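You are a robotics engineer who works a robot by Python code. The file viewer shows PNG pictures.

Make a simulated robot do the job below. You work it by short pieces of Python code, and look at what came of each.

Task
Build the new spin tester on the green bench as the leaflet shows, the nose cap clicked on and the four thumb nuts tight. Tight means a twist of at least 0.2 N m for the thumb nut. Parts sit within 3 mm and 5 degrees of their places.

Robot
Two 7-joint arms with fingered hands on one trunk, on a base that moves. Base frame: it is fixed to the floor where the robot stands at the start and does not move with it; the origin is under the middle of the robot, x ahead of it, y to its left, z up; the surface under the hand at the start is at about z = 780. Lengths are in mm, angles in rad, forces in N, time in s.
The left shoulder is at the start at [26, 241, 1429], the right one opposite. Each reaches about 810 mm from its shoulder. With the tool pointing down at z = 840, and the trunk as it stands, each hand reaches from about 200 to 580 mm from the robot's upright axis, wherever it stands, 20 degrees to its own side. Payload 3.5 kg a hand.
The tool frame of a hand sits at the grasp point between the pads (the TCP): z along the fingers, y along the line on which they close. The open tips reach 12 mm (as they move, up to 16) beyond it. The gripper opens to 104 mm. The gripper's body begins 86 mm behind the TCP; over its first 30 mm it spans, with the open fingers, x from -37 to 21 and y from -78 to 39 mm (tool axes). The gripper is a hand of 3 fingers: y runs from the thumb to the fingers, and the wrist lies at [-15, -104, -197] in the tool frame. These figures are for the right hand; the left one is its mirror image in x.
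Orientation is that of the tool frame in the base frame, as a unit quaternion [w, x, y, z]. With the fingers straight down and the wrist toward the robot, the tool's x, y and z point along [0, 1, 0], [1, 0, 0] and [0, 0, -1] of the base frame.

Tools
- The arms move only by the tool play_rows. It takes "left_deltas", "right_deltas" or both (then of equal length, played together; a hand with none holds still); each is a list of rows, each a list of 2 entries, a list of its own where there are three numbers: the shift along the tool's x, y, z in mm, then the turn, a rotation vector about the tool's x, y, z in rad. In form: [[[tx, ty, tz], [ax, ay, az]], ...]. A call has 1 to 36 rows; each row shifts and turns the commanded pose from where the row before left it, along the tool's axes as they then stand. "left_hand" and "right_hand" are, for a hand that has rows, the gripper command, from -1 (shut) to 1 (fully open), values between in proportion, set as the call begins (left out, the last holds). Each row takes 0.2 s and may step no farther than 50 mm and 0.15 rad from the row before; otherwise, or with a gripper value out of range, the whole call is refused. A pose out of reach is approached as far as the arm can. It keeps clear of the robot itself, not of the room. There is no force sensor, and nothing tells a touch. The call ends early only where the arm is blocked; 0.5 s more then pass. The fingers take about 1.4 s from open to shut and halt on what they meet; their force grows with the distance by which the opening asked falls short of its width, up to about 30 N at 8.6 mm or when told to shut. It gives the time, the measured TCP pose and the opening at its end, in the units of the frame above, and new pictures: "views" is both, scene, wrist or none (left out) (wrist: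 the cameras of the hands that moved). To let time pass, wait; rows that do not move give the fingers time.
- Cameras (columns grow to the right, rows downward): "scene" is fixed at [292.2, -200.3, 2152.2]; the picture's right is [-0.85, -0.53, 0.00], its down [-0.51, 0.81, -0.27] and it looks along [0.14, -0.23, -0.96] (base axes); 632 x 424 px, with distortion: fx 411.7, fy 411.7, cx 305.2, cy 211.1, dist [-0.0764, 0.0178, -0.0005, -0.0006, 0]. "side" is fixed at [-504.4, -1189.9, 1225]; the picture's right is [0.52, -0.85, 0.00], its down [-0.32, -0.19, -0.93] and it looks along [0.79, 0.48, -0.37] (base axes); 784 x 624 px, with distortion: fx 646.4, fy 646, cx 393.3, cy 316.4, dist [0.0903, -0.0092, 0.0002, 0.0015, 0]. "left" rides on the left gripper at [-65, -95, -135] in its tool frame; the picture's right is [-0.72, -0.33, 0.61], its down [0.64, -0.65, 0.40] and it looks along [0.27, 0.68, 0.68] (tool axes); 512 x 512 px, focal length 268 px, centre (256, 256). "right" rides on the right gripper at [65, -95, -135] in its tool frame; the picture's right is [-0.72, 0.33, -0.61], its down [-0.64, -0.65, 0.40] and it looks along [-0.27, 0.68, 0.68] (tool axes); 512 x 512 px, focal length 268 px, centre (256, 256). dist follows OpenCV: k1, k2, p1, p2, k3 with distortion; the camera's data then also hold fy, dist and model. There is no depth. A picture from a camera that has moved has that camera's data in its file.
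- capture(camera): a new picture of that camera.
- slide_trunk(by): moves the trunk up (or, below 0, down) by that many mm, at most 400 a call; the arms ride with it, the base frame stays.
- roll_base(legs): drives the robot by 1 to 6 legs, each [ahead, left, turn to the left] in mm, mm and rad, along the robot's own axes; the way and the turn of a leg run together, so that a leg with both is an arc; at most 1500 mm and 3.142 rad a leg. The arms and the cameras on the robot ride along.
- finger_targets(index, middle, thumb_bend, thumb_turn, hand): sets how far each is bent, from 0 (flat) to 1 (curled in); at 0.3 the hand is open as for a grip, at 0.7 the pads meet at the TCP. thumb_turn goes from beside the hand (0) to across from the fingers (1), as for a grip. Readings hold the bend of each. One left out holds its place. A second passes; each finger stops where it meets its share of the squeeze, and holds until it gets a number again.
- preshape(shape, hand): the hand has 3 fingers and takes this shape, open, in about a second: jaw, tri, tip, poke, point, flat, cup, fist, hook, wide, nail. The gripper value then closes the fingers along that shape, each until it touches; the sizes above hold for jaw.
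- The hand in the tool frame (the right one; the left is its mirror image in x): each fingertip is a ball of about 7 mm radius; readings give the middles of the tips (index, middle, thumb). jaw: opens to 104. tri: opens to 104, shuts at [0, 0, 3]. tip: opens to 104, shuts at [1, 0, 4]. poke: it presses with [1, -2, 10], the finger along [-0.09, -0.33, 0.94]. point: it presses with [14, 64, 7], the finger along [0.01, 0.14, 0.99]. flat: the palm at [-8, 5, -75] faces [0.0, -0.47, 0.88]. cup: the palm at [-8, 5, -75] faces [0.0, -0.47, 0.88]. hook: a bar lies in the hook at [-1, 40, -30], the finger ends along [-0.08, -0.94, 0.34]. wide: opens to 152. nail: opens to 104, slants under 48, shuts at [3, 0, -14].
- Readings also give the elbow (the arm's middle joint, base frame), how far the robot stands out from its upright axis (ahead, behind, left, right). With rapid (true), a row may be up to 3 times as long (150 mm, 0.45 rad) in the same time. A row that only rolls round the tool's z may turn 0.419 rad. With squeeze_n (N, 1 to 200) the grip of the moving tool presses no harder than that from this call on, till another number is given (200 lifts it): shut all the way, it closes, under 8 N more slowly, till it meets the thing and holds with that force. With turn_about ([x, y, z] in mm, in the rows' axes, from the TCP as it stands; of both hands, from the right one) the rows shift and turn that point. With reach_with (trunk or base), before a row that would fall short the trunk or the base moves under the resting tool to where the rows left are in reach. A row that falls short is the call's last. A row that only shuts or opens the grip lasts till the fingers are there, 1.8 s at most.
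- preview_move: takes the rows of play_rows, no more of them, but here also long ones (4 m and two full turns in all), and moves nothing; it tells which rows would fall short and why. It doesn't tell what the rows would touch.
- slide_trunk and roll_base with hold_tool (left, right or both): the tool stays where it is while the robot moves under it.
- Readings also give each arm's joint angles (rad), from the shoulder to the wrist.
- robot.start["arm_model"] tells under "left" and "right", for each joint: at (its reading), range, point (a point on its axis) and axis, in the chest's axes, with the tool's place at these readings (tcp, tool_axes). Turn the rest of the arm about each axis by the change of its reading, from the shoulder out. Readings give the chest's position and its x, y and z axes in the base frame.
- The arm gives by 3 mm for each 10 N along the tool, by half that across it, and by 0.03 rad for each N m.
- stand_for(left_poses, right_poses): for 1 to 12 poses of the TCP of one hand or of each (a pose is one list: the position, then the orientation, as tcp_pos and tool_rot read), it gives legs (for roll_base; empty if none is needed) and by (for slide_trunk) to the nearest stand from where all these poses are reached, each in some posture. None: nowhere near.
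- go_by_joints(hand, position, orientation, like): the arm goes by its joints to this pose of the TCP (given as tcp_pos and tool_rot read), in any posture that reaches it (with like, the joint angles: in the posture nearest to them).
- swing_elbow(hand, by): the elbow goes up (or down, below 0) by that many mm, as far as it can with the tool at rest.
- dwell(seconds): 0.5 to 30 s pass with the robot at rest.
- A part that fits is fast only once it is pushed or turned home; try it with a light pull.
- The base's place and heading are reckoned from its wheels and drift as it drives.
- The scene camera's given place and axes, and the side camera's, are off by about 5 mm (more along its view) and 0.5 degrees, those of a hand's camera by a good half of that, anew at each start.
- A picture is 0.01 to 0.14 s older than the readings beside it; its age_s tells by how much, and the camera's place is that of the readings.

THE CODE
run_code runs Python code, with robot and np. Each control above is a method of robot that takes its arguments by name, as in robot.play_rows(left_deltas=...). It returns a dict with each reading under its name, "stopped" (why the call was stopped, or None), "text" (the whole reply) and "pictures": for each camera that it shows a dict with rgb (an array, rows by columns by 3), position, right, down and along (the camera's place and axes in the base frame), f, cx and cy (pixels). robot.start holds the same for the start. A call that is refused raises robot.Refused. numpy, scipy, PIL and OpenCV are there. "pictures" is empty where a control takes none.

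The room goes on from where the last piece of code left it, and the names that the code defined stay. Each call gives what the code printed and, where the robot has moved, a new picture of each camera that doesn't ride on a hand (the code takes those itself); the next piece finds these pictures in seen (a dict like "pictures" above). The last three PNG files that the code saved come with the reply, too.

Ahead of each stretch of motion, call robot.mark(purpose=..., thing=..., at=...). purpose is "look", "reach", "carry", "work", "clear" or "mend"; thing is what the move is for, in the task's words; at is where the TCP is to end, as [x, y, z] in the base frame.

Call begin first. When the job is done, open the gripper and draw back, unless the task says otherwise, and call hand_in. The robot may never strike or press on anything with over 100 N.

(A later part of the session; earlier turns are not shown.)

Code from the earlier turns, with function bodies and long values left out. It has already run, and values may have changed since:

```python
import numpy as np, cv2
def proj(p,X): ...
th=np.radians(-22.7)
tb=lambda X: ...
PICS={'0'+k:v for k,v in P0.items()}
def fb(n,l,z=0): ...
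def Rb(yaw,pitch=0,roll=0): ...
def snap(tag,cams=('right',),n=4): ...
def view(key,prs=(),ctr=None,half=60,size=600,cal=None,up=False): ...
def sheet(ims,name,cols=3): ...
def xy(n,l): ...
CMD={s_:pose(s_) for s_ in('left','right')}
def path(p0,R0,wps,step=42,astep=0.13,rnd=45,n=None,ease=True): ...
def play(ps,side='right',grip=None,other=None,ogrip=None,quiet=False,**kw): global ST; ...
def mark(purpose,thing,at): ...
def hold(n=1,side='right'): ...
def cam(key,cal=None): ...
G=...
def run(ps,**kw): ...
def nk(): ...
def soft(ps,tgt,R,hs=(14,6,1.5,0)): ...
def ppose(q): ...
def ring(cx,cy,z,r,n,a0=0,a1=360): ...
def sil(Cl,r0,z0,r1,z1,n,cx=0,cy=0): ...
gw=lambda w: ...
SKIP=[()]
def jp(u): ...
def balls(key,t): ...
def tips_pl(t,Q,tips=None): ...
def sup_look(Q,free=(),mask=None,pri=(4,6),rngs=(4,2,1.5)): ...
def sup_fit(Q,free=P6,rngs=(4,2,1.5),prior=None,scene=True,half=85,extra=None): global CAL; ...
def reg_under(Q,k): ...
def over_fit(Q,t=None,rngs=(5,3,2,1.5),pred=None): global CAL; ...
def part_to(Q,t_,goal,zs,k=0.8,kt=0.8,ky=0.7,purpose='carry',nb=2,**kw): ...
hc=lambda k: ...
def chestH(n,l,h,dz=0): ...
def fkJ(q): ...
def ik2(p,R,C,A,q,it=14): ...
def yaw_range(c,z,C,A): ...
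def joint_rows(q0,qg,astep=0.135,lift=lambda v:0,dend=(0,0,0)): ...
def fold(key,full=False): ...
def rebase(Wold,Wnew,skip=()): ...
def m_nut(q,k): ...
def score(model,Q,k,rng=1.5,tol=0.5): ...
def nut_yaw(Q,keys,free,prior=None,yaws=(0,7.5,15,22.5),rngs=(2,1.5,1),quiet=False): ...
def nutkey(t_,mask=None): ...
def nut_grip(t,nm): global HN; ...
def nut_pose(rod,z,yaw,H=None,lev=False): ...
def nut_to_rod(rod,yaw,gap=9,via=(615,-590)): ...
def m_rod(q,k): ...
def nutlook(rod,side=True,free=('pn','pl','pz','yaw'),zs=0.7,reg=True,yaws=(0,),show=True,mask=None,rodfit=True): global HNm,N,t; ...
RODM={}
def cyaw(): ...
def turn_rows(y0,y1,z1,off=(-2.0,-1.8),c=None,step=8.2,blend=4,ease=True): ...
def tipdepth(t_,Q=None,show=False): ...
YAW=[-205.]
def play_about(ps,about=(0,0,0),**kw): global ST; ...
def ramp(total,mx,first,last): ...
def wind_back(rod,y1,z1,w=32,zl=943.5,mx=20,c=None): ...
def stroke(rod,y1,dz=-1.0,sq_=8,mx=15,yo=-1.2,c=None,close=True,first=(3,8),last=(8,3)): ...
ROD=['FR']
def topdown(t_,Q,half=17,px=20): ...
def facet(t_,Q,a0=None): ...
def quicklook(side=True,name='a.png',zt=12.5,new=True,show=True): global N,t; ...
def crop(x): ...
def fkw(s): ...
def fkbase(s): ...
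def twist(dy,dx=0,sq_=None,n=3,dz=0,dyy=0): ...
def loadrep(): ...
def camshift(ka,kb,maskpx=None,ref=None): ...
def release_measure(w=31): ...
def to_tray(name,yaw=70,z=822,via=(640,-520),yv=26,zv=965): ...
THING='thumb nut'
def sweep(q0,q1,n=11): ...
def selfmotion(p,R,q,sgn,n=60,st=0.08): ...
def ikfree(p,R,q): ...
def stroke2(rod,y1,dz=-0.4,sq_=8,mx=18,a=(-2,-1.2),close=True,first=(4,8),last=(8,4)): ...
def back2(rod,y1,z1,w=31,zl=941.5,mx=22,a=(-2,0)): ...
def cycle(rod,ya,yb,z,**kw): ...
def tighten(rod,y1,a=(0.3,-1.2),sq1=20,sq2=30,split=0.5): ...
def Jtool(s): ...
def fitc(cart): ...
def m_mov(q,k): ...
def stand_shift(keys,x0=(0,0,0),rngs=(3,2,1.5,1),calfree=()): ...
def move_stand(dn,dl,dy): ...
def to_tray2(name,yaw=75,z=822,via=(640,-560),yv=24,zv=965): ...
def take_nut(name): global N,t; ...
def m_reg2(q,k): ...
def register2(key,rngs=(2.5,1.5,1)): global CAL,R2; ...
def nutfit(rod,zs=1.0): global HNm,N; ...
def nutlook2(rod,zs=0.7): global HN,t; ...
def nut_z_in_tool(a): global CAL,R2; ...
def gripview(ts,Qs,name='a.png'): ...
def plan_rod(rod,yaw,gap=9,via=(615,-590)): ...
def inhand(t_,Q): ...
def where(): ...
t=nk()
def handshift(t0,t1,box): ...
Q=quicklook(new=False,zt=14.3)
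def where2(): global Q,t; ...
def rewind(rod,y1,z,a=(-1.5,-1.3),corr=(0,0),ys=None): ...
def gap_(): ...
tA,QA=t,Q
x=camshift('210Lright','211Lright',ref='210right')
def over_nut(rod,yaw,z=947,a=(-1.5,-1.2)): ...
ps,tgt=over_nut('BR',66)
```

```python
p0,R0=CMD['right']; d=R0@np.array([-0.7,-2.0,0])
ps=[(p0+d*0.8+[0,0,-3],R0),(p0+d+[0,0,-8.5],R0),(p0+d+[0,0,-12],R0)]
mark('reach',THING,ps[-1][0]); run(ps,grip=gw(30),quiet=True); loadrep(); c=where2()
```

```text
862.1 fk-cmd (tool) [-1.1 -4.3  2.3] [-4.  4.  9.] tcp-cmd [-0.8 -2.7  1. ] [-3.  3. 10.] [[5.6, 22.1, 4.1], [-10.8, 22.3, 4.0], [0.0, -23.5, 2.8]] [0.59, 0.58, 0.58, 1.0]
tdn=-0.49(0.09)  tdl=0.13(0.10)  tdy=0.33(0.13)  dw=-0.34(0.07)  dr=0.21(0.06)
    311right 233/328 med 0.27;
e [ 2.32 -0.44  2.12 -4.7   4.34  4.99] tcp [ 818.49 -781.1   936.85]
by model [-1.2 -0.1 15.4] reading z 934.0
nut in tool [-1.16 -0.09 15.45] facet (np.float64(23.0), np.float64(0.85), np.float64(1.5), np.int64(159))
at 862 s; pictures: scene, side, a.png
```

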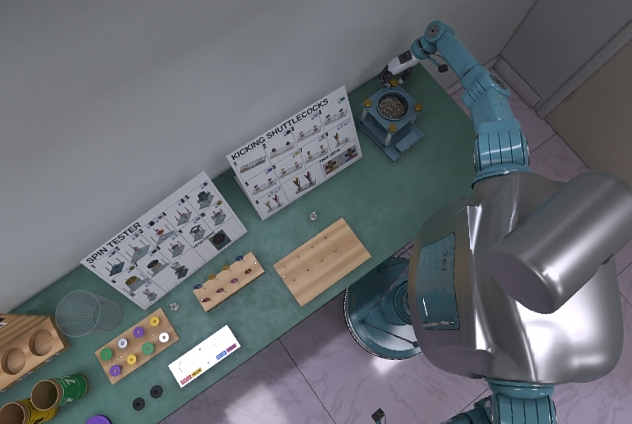

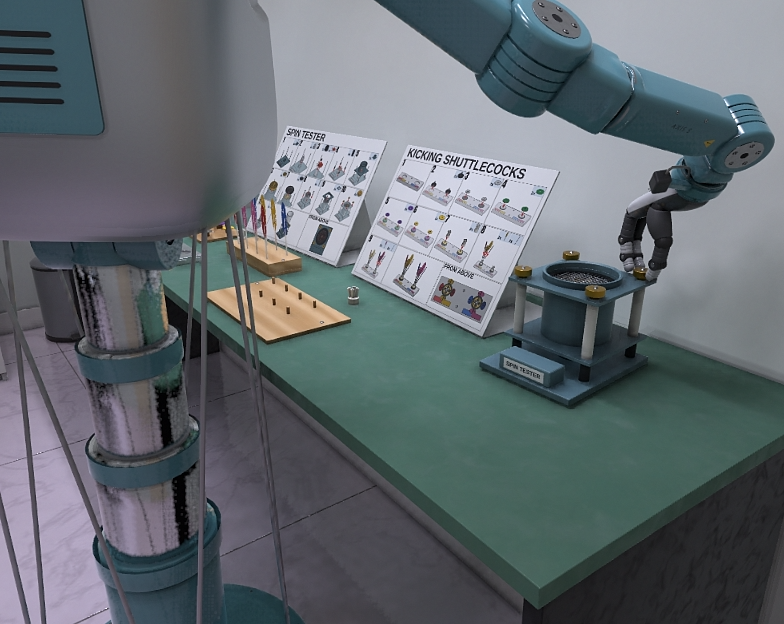

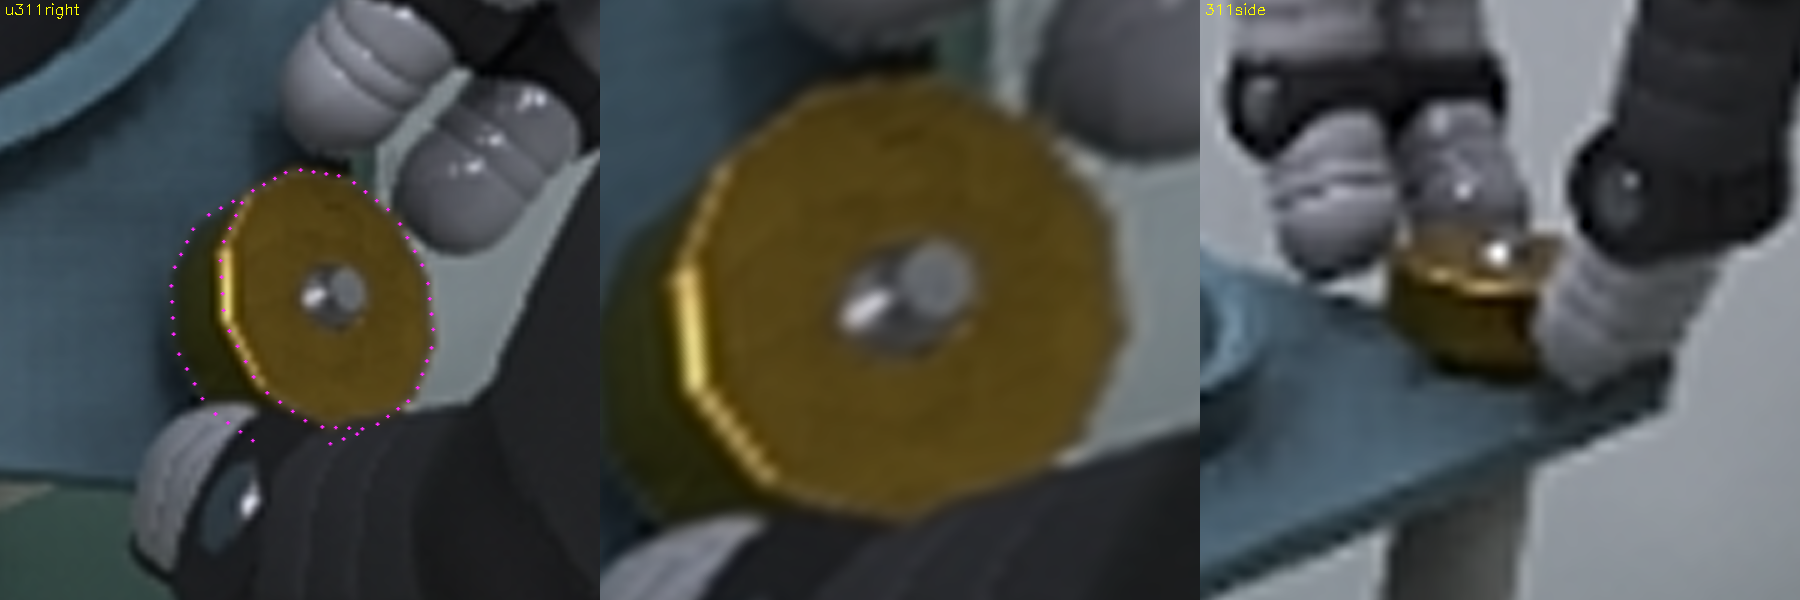

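```python
tA,QA=t,Q
p0,R0=CMD['right']; d=R0@np.array([0.3,0.6,0])
ps=[(p0+d+[0,0,-0.6],R0)]
mark('work',THING,ps[-1][0]); run(ps,quiet=True); play(hold(1),grip=-1,squeeze_n=8,quiet=True); loadrep()
tB,QB=t,Q
if gap_()>30:
    twist(-14,dx=-0.6,sq_=18,n=3); c=where2(); tB,QB=t,Q
    if gap_()>29.5 and -3.8<c[0]<0.5:
        twist(-14,dx=-1.2 if c[0]<-2.2 else -0.3,sq_=23,n=3); c=where2()
gripview([tA,tB,t],[QA,QB,Q],'a.png')
```

```text
863.8 fk-cmd (tool) [-1.2 -3.8  3.4] [-3.  5.  9.] tcp-cmd [-1.9 -2.6  2. ] [-3.  3.  8.] [[5.7, 13.7, 4.6], [-10.7, 12.7, 3.9], [0.1, -20.0, 1.6]] [0.65, 0.65, 0.59, 1.0]
864.8 fk-cmd (tool) [-1.  -2.9  2.7] [-1.  7. 11.] tcp-cmd [ 0.2 -3.1  2.2] [-1. 10. 11.] [[7.1, 11.5, 3.4], [-10.7, 12.7, 3.9], [-4.0, -19.9, 3.1]] [0.67, 0.65, 0.62, 1.0]
tdn=-0.65(0.09)  tdl=0.31(0.11)  tdy=-0.03(0.16)  dw=-0.13(0.09)  dr=0.16(0.05)
    312right 178/328 med 0.23;
e [ 1.71 -0.19  2.17  0.98  2.03  3.43] tcp [ 818.35 -779.07  936.43]
by model [-2.5 -1.3 15. ] reading z 932.2
nut in tool [-2.37 -1.35 15.02] facet (np.float64(21.5), np.float64(0.74), np.float64(1.19), np.int64(108))
865.9 fk-cmd (tool) [ 2.  -3.3  2. ] [0. 3. 5.] tcp-cmd [ 1.8 -2.3  2.1] [1. 4. 6.] [[5.9, 11.0, 3.3], [-12.3, 13.2, 4.0], [-4.9, -18.0, 2.5]] [0.68, 0.65, 0.62, 1.0]
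tdn=-0.06(0.13)  tdl=0.43(0.10)  tdy=0.48(0.14)  dw=-0.43(0.08)  dr=0.48(0.06)
    313right 171/328 med 0.23;
e [ 1.75 -0.37  2.77 -6.79  4.06  5.28] tcp [ 818.77 -777.37  935.09]
by model [-3.8 -2.1 13.7] reading z 932.3
nut in tool [-3.67 -1.65 13.68] facet (np.float64(26.0), np.float64(0.75), np.float64(1.12), np.int64(98))
at 866 s; pictures: scene, side, a.png
```

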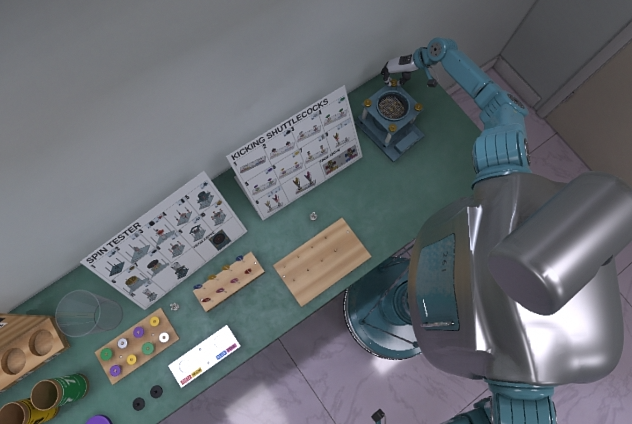

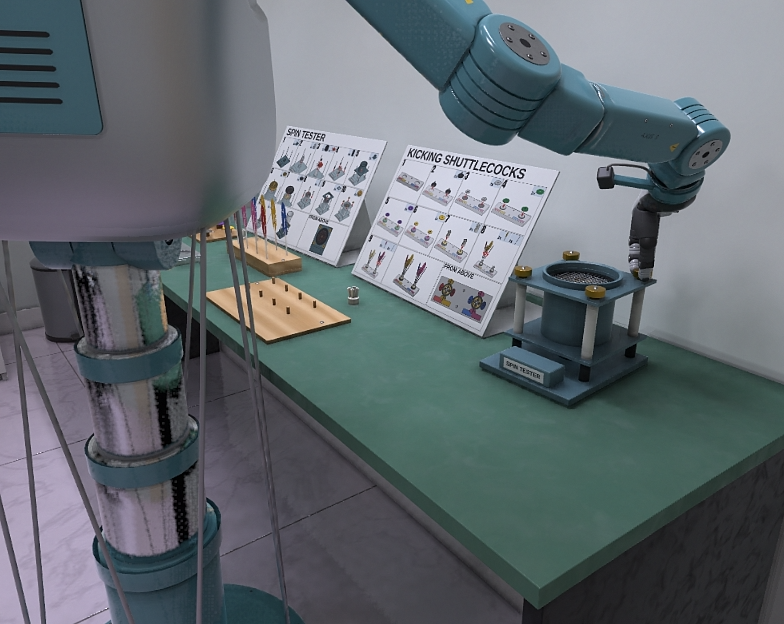

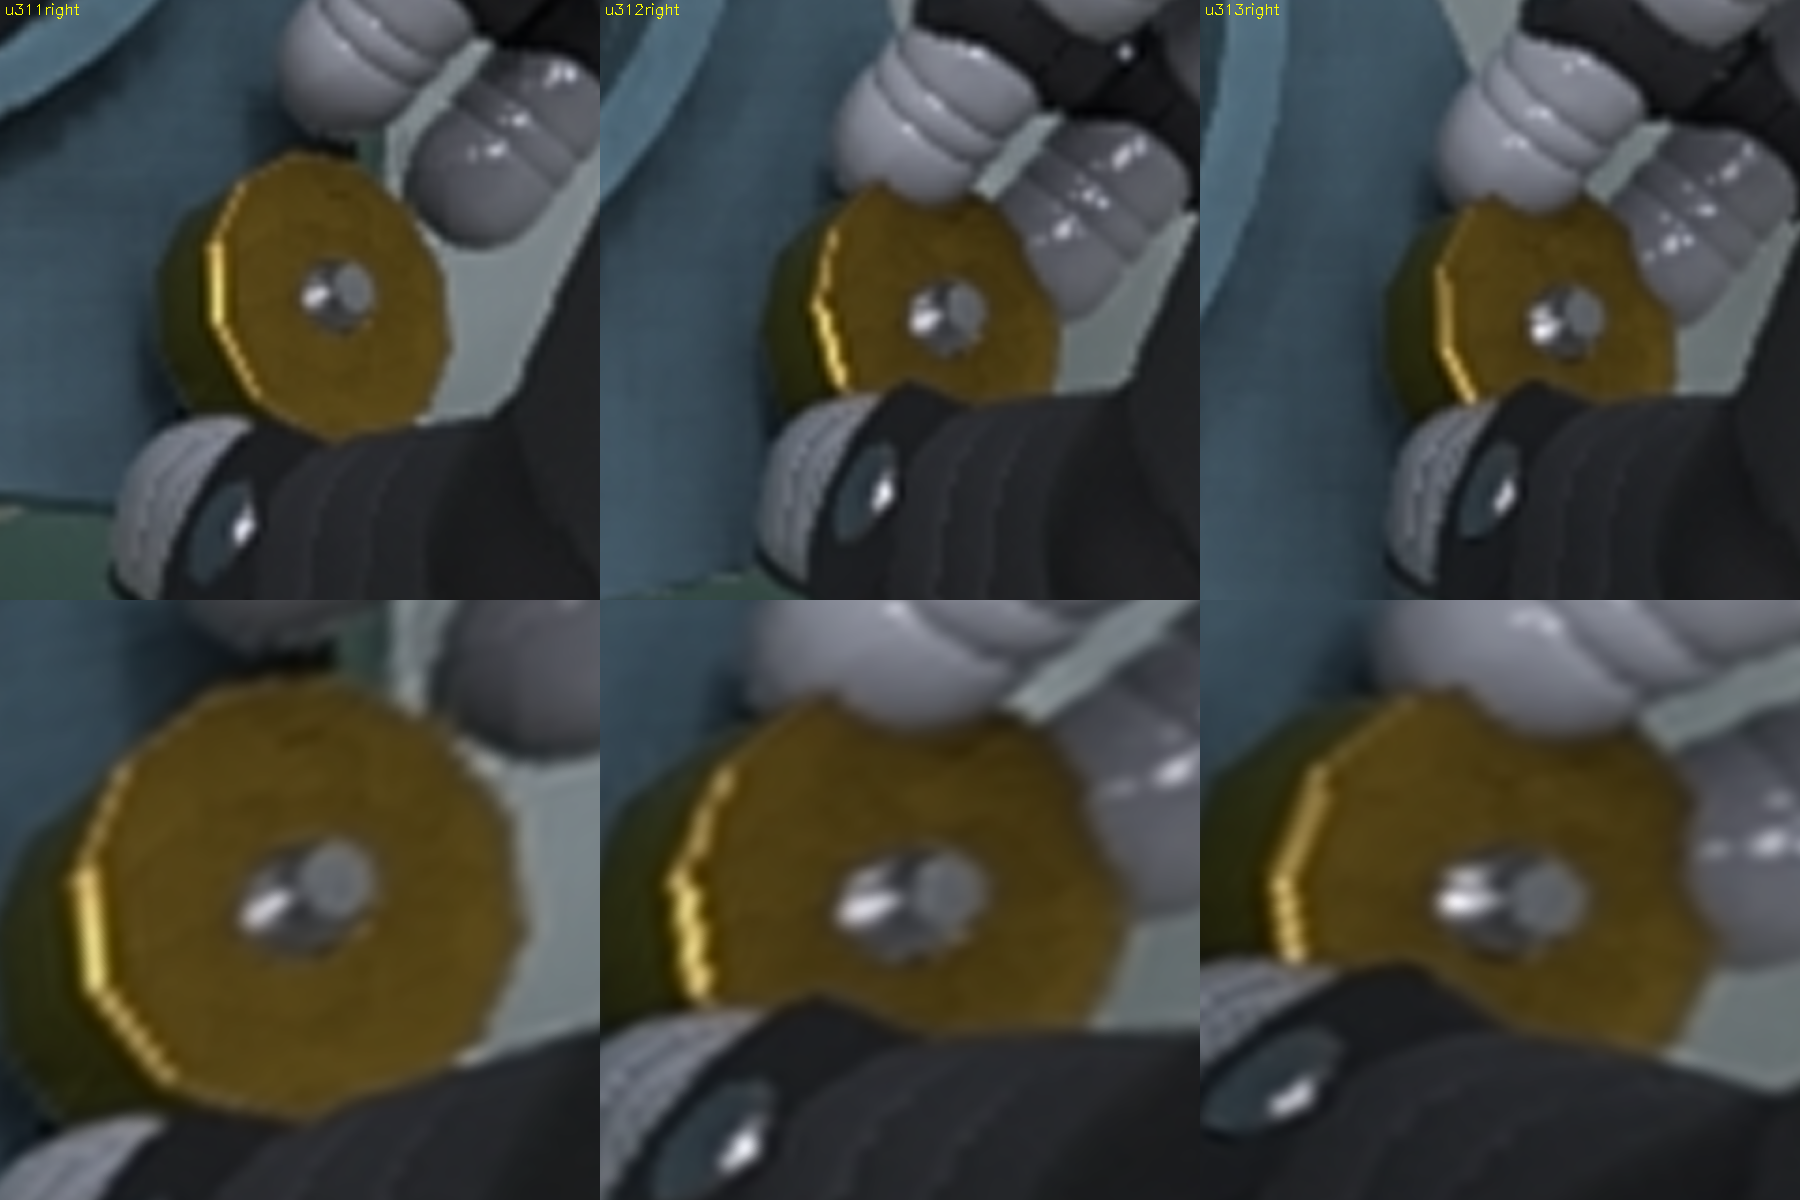

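```python
tA,QA=t,Q
twist(-11,dx=-1.6,dz=0,sq_=27,n=3); c=where2()
gripview([tA,t],[QA,Q],'a.png')
```

```text
867.4 fk-cmd (tool) [-2.  -0.1  2.5] [-1.  5. -1.] tcp-cmd [-1.9  0.3  1.3] [-3.  6.  2.] [[4.4, 13.5, 4.0], [-11.5, 10.3, 3.1], [-1.1, -18.9, 2.7]] [0.66, 0.69, 0.62, 1.0]
tdn=-0.27(0.12)  tdl=0.56(0.11)  tdy=0.37(0.15)  dw=-0.34(0.08)  dr=0.62(0.06)
    314right 156/328 med 0.19;
e [ 0.46 -1.09  2.89 -6.36  0.61  4.79] tcp [ 822.35 -781.35  935.32]
by model [ 1.1 -2.7 13.9] reading z 933.1
nut in tool [ 1.15 -3.02 13.92] facet (np.float64(23.0), np.float64(0.77), np.float64(1.3), np.int64(117))
at 867 s; pictures: scene, side, a.png
```

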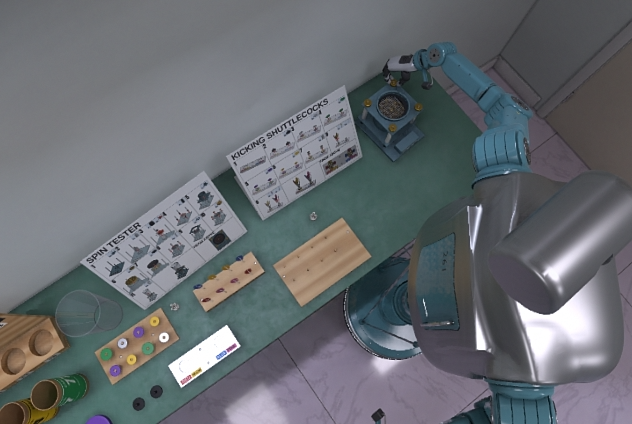

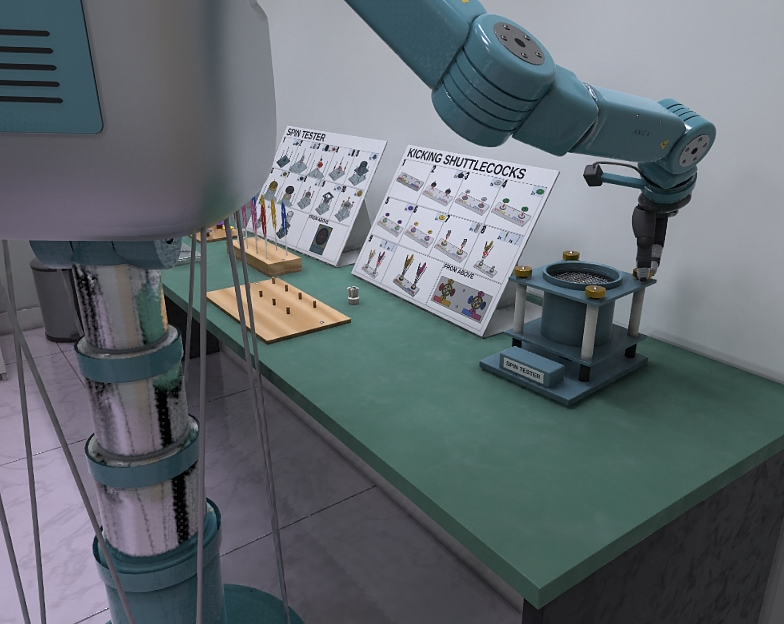

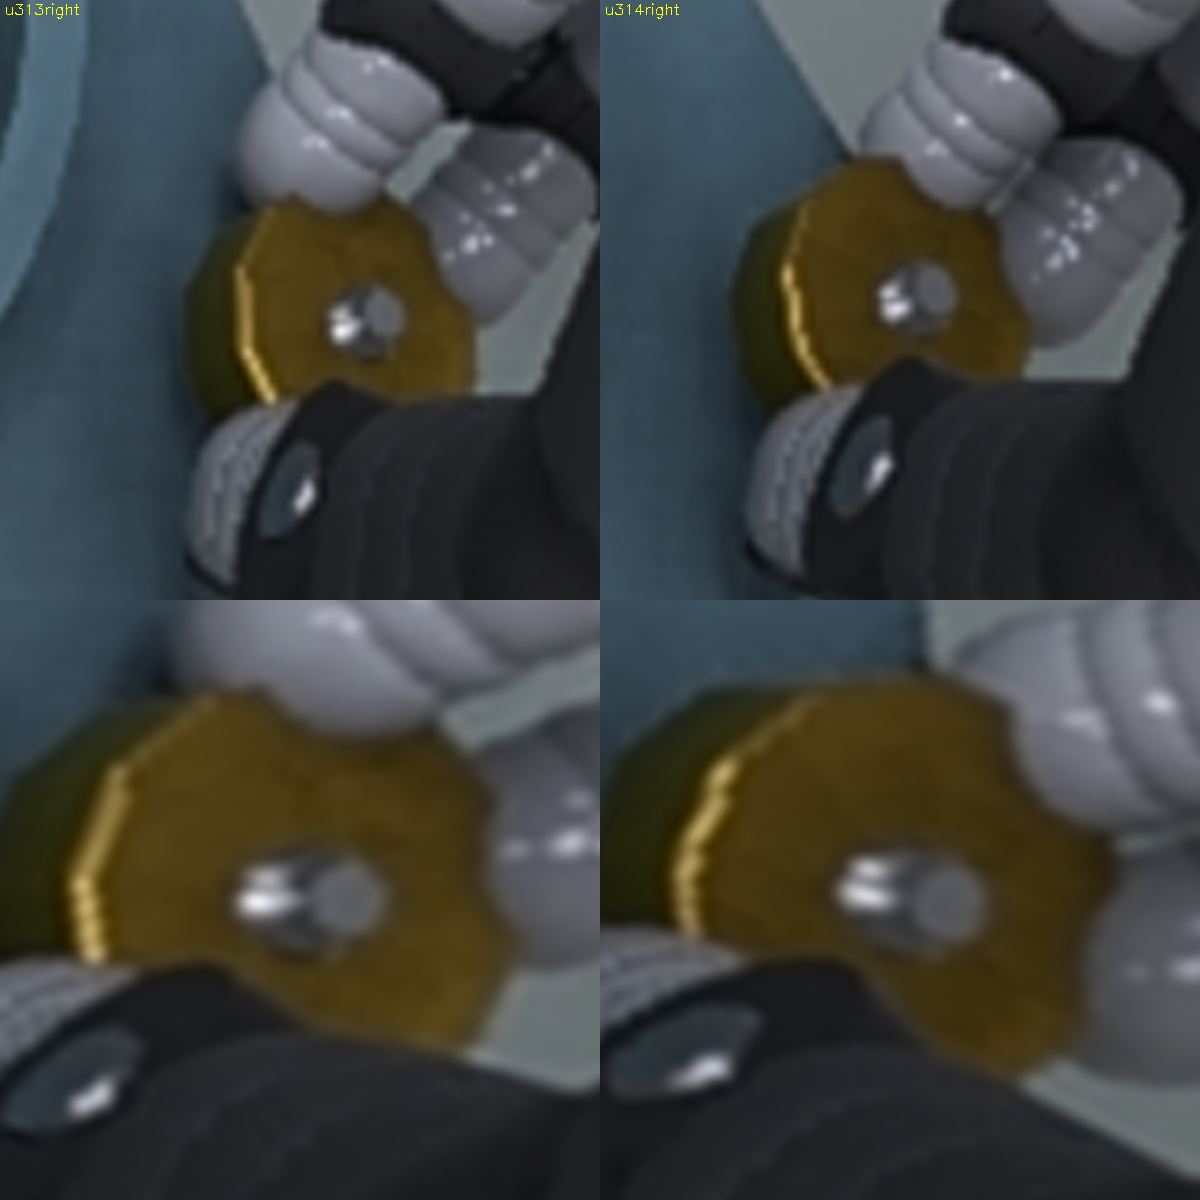

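```python
x=release_measure(w=32); print(np.round(x,2)); print('about the wrist line',(0.067*x[3]+0.466*x[4]+0.882*x[5])/0.882/30); print(stand_shift([t+'side'])); c=where2()
```

```text
868.8 fk-cmd (tool) [-2.9 -0.7  3.1] [-0.  4. 12.] tcp-cmd [-2.2  0.6  1.3] [-2.  4. 13.] [[6.1, 23.1, 4.5], [-11.2, 22.8, 3.7], [-0.3, -24.3, 3.2]] [0.58, 0.57, 0.58, 1.0]
dq [ 0. -2.  0.  0. -9.  5. 14.]
315 tip over nut -3.0 0.71 facet (np.float64(11.0), np.float64(1.12), np.float64(1.74), np.int64(36)) in hand 14.3 hand yaw 26.7 nut in tool [-0.72  1.22 12.5 ]
shift (tool) [-0.73  0.31 -0.07] turn mrad [-1.03 -0.09  9.84] sd [0.01 0.02 0.05 0.58 0.44 0.15] n 314 301 313 med 0.041059067524201964
twist held about 0.324 N m; side force [ 4.87 -2.08]
[-0.73  0.31 -0.07 -1.03 -0.09  9.84]
about the wrist line 0.32386182407554076
dn=-0.11(0.18)  dl=0.72(0.14)  dy=0.11(0.11)
    315side 309/328 med 0.22;
{'dn': np.float64(-0.10506987636490772), 'dl': np.float64(0.7152505601677897), 'dy': np.float64(0.10904325698975925)}
tdn=-0.27(0.11)  tdl=0.54(0.10)  tdy=0.30(0.15)  dw=-0.40(0.08)  dr=0.50(0.06)
    316right 160/328 med 0.16;
e [ 0.57 -0.81  4.06 -4.95 -0.44  4.48] tcp [ 822.88 -781.79  935.51]
by model [ 1.7 -3.  14.1] reading z 933.1
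nut in tool [ 1.8  -2.96 14.1 ] facet (np.float64(23.5), np.float64(0.41), np.float64(1.11), np.int64(162))
at 869 s; pictures: scene, side, a.png
```

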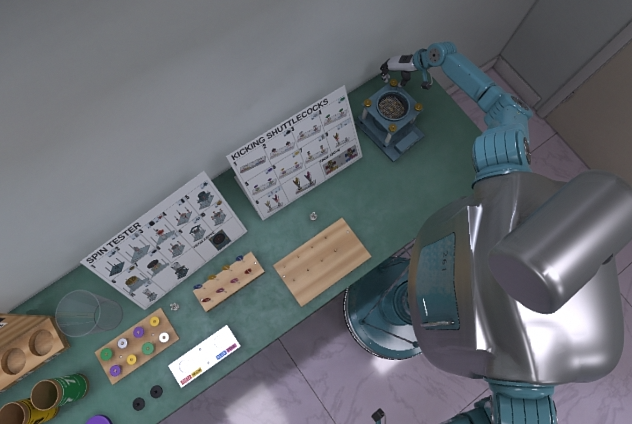

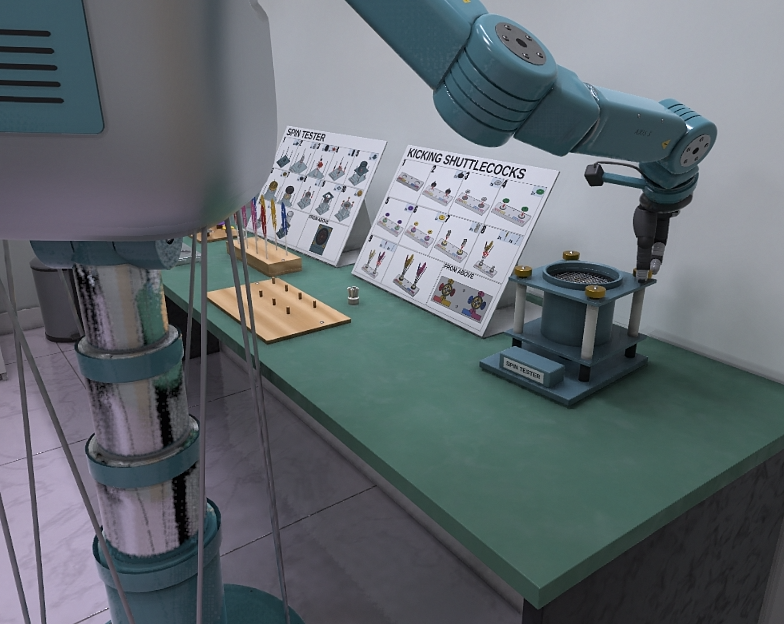

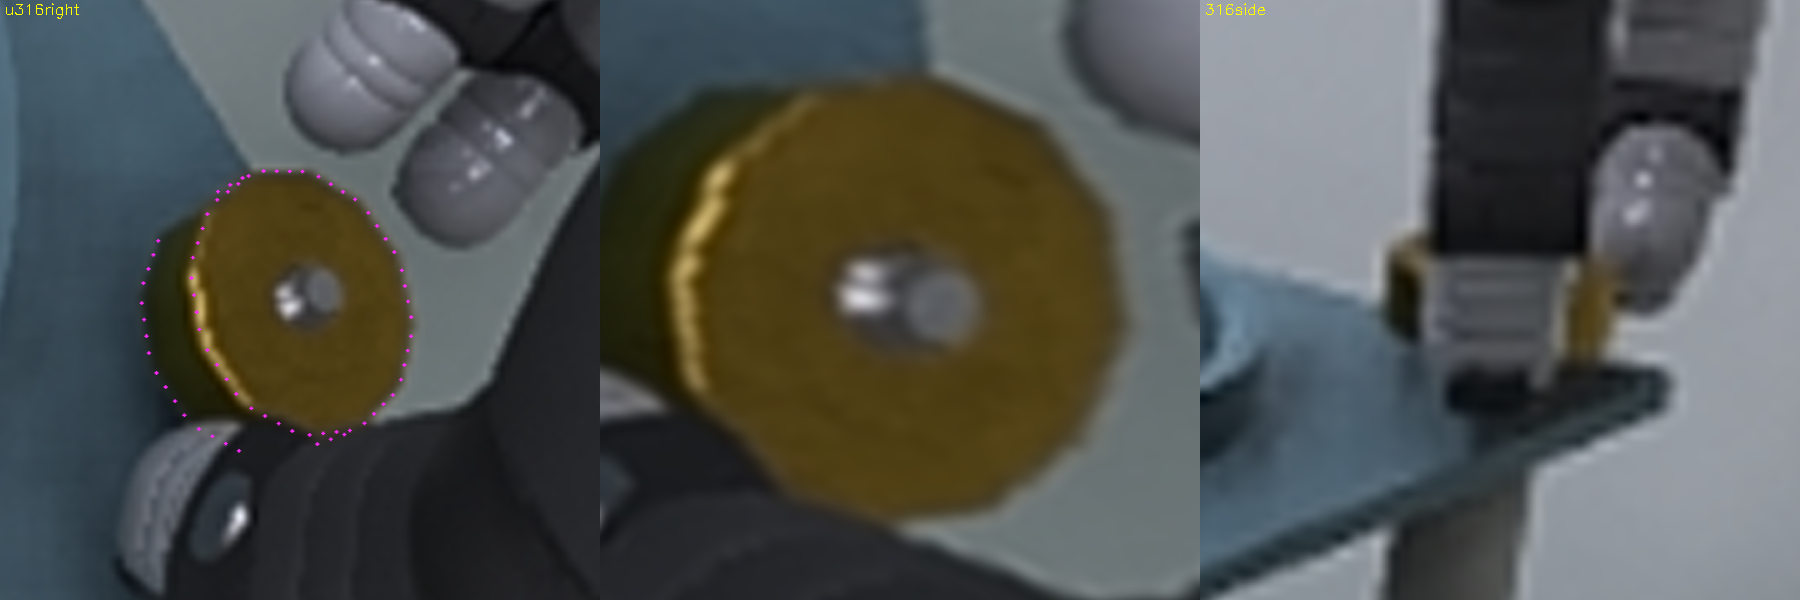

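```python
print([k for k in PICS if not k.startswith('u')][:60])
X=fb(745,440,870)
ks=[]
for k in PICS:
    if k.startswith('u') or 'L' in k: continue
    try:
        p=cam(k); u=proj(p,X)[0]; d=(X-p['position'])@p['along']; H,W=p['rgb'].shape[:2]
        if d>0 and 20<u[0]<W-20 and 20<u[1]<H-20 and not k.endswith('scene'): ks.append((k,np.round(u),round(np.linalg.norm(X-p['position']))))
    except Exception as e: pass
print([k for k in ks if not k[0].endswith('side')])
```

```text
['0left', '0right', '0scene', '0side', '1right', '1left', '1scene', '1side', '2right', '2side', '2scene', '3right', '3side', '3scene', 't1right', 't3right', '4right', '4scene', '4side', '5right', '6right', '7right', '7side', '8right', '8side', '9right', '9side', '9scene', '10right', '10side', '11right', '11side', '12right', '12side', '13right', '13side', '14right', '14side', '15right', '15side', '16right', '16side', '17right', '17side', '18right', '18side', '18scene', '19right', '19side', '20right', '20side', '21right', '21side', '22right', '22side', '23right', '23side', '24right', '24side', '25right']
[('0left', array([205., 216.]), 731), ('1left', array([143., 264.]), 899), ('2right', array([138.,  43.]), 810), ('27right', array([339.,  36.]), 848), ('28right', array([352.,  23.]), 850), ('29right', array([352.,  22.]), 848), ('41right', array([341.,  40.]), 883), ('42right', array([349.,  29.]), 872), ('43right', array([348.,  30.]), 872), ('49right', array([346.,  48.]), 824), ('50right', array([354.,  42.]), 826), ('51right', array([354.,  41.]), 826), ('52right', array([354.,  41.]), 826), ('56right', array([351.,  59.]), 775), ('57right', array([360.,  52.]), 776), ('58right', array([359.,  52.]), 776), ('61right', array([359.,  74.]), 729), ('62right', array([365.,  66.]), 726), ('63right',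 array([365.,  67.]), 727), ('138right', array([287.,  35.]), 702), ('139right', array([292.,  27.]), 697), ('140right', array([291.,  28.]), 697), ('181right', array([279.,  41.]), 920), ('185right', array([435., 212.]), 1361), ('186right', array([437., 213.]), 1361), ('187right', array([439., 212.]), 1361), ('188right', array([440., 212.]), 1359), ('189right', array([441., 211.]), 1358), ('212right', array([378.,  66.]), 913), ('213right', array([381.,  62.]), 914), ('214right', array([382.,  61.]), 914), ('215right', array([382.,  61.]), 914), ('216right', array([370., 119.]), 1223), ('217right', array([371., 118.]), 1221), ('218right', array([372., 117.]), 1220), ('219right', array([375., 117.]), 1221), ('221right', array([425., 199.]), 1233), ('225right', array([425., 196.]), 1233), ('234right', array([395., 108.]), 814), ('235right', array([403., 102.]), 813), ('236right', array([403., 101.]), 813), ('269right', array([401., 118.]), 762), ('270right', array([408., 112.]), 765), ('271right', array([409., 113.]), 765), ('285right', array([451., 238.]), 1243), ('286right', array([379., 127.]), 1236), ('287right', array([380., 127.]), 1234), ('288right', array([381., 126.]), 1234), ('289right', array([379., 126.]), 1234), ('290right', array([381., 125.]), 1233), ('291right', array([380., 124.]), 1232), ('292right', array([330.,  57.]), 1218)]
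at 869 s; pictures: none, as the robot has not moved
```

```python
snap('317',('scene','side','left'),8)
X=fb(745,440,870)
ims=[view('317scene',(),ctr=X,half=60,size=600),view('102scene',(),ctr=X,half=60,size=600),view('0left',(),ctr=X,half=70,size=600,up=True),view('1left',(),ctr=X,half=70,size=600,up=True),view('269right',(),ctr=X,half=70,size=600,up=True),view('138right',(),ctr=X,half=70,size=600,up=True),view('102side',(),ctr=X,half=60,size=600),view('0side',(),ctr=X,half=60,size=600),view('317left',(),ctr=(256,256),half=256,size=600)]
sheet(ims,'a.png',3)
```

```text
at 869 s; pictures: a.png
```

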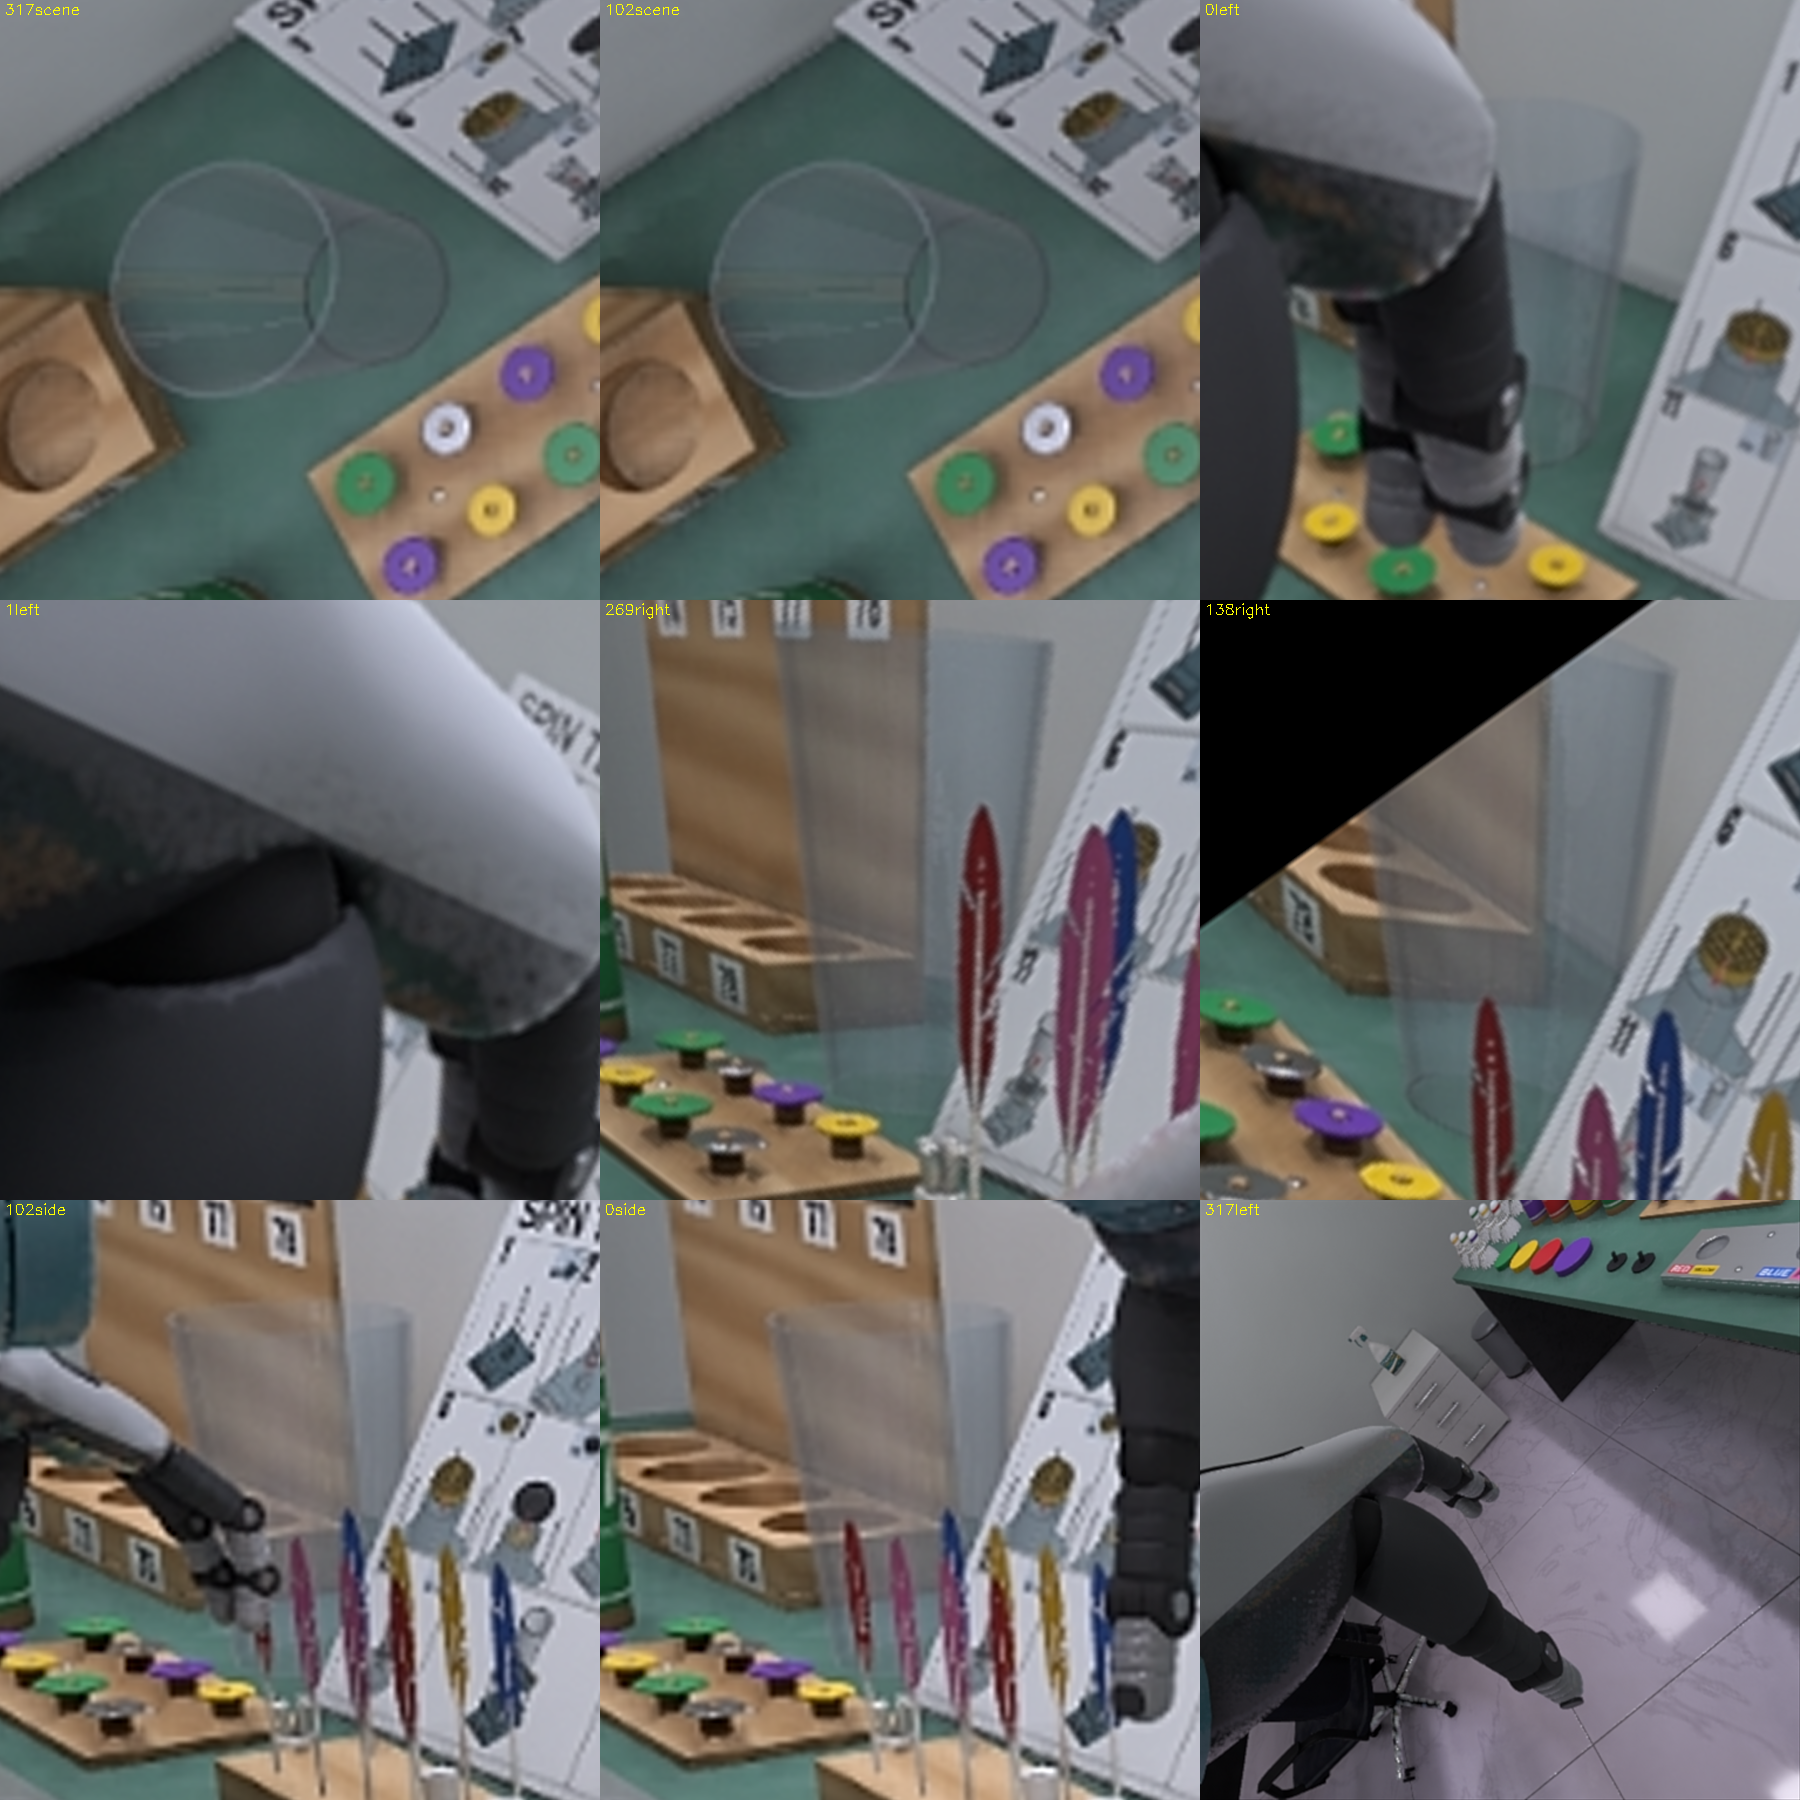

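```python
print({k:np.round(v,2) for k,v in G.items() if np.isscalar(v)})
```

```text
{'sn': np.float64(754.59), 'sl': np.float64(-727.08), 'syaw': np.float64(4.91), 'hs': np.float64(59.84), 'sz': np.float64(797.07), 'rr': np.float64(2.9), 'rz': np.float64(937.77), 'ro': np.float64(23.55), 'ri': np.float64(19.78), 'rgz': np.float64(808.22), 'sf': np.float64(138.32), 'sb': np.float64(78.92), 'sw': np.float64(79.29), 'mn': np.float64(756.9), 'ml': np.float64(-725.85), 'mr': np.float64(18.1), 'mz': np.float64(840.49), 'msr': np.float64(2.92), 'msz': np.float64(865.0), 'tz': np.float64(784.16), 'yz': np.float64(790.83), 'wr': np.float64(7.49), 'wi': np.float64(3.44), 'wz': np.float64(874.87), 'br': np.float64(7.21), 'bi': np.float64(3.55), 'bz': np.float64(820.06), 'nr': np.float64(12.39), 'ni': np.float64(3.09), 'nz': np.float64(804.28), 'cn': np.float64(444.74), 'cl': np.float64(-255.41), 'cr': np.float64(8.61), 'cz': np.float64(803.75), 'w1n': np.float64(544.82), 'w1l': np.float64(-132.67), 'w2n': np.float64(544.51), 'w2l': np.float64(-188.66), 'w3n': np.float64(544.3), 'w3l': np.float64(-244.67), 'w4n': np.float64(544.08), 'w4l': np.float64(-300.75), 'b1n': np.float64(489.91), 'b1l': np.float64(-132.28), 'b2n': np.float64(489.61), 'b2l': np.float64(-188.41), 'b3n': np.float64(489.33), 'b3l': np.float64(-244.46), 'b4n': np.float64(489.05), 'b4l': np.float64(-300.47), 'n1n': np.float64(443.83), 'n1l': np.float64(-143.73), 'n2n': np.float64(449.0), 'n2l': np.float64(-201.87), 'n3n': np.float64(440.45), 'n3l': np.float64(-314.46), 'n4n': np.float64(511.14), 'n4l': np.float64(-347.59), 'fr': np.float64(7.11), 'thr': np.float64(7.5), 'f0x': np.float64(0.92), 'f0y': np.float64(0.26), 'f0z': np.float64(0.12), 'f1x': np.float64(-0.29), 'f1y': np.float64(-0.72), 'f1z': np.float64(0.39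), 'f2x': np.float64(-0.61), 'f2y': np.float64(0.55), 'f2z': np.float64(-0.39), 'rtr': np.float64(1.97), 'pn': np.float64(503.76), 'pl': np.float64(-744.44), 'pyaw': np.float64(4.07), 'pz': np.float64(788.9), 'phr': np.float64(3.68), 'pw': np.float64(74.67), 'pro': np.float64(55.3), 'pri': np.float64(51.03), 'prz': np.float64(797.55), 'hn': np.float64(596.32), 'hl': np.float64(-917.99), 'kz': np.float64(811.06), 'kr': np.float64(6.84), 'hz': np.float64(799.89), 'hor': np.float64(46.15), 'fn': np.float64(459.49), 'fl': np.float64(-902.43), 'fz': np.float64(797.3), 'hr': np.float64(13.94), 'fhi': np.float64(3.11), 'ph': np.float64(31.14), 'R': np.float64(41.76), 'ch': np.float64(16.95), 'al': np.float64(32.1), 'dz': np.float64(-6.22), 'yn': np.float64(486.61), 'yl': np.float64(-245.51), 'yyaw': np.float64(-0.25), 'ya': np.float64(82.22), 'yb': np.float64(142.37)}
at 869 s; pictures: none, as the robot has not moved
```

```python
def m_tube(q,k):
    P,R=ppose(q); Cl=R.T@(cam(k,q.get('_cal'))['position']-P); o=[]
    w=q.get('wall',0) if k.endswith('scene') else 0
    o+=sil(Cl,q['r0'],0,q['r1'],q['H'],q.get('ns',24))
    if q.get('top',1): o.append(ring(0,0,q['H'],q['r1']-w/2*0,48))
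    if q.get('bot',1): o.append(ring(0,0,0,q['r0'],36))
    X=np.concatenate([a for a,b in o]); T=np.concatenate([b for a,b in o])
    return [('p',X@R.T+P,T@R.T)]
def backz(key,uv,z):
    p=cam(key); from scipy.optimize import least_squares as ls
    s=ls(lambda x:proj(p,np.r_[x,z])[0]-uv,fb(745,440,0)[:2]); return tb(np.r_[s.x,z])
c0=proj(cam('317scene'),X)[0]; px=lambda a,b:c0+(np.array([a,b])-300)/5
print(backz('317scene',px(377,287),784.2))
for H in (200,210,220,230,240): print(H,backz('317scene',px(224,279),784.2+H), np.linalg.norm(backz('317scene',px(224,162),784.2+H)-backz('317scene',px(224,396),784.2+H))/2)
print(np.linalg.norm(backz('317scene',px(377,211),784.2)-backz('317scene',px(377,364),784.2))/2)
```

```text
[749.03 428.1  784.2 ]
200 [745.28 424.29 984.2 ] 64.85587162096117
210 [741.92 419.95 994.2 ] 64.29769298849351
220 [ 738.56  415.61 1004.2 ] 63.739514356037596
230 [ 735.19  411.28 1014.2 ] 63.18133572357942
240 [ 731.83  406.94 1024.2 ] 62.6231570911182
49.27812961278993
at 869 s; pictures: none, as the robot has not moved
```

```python
TU=dict(pn=749,pl=428,pz=784.2,yaw=0,tn=0,tl=0,r0=49.5,r1=65.3,H=192)
keys=['317scene','269right','0side','0left','138right']
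sheet([view(k,m_tube(TU,k),size=600) for k in keys],'a.png',3)
```

```text
at 869 s; pictures: a.png
```

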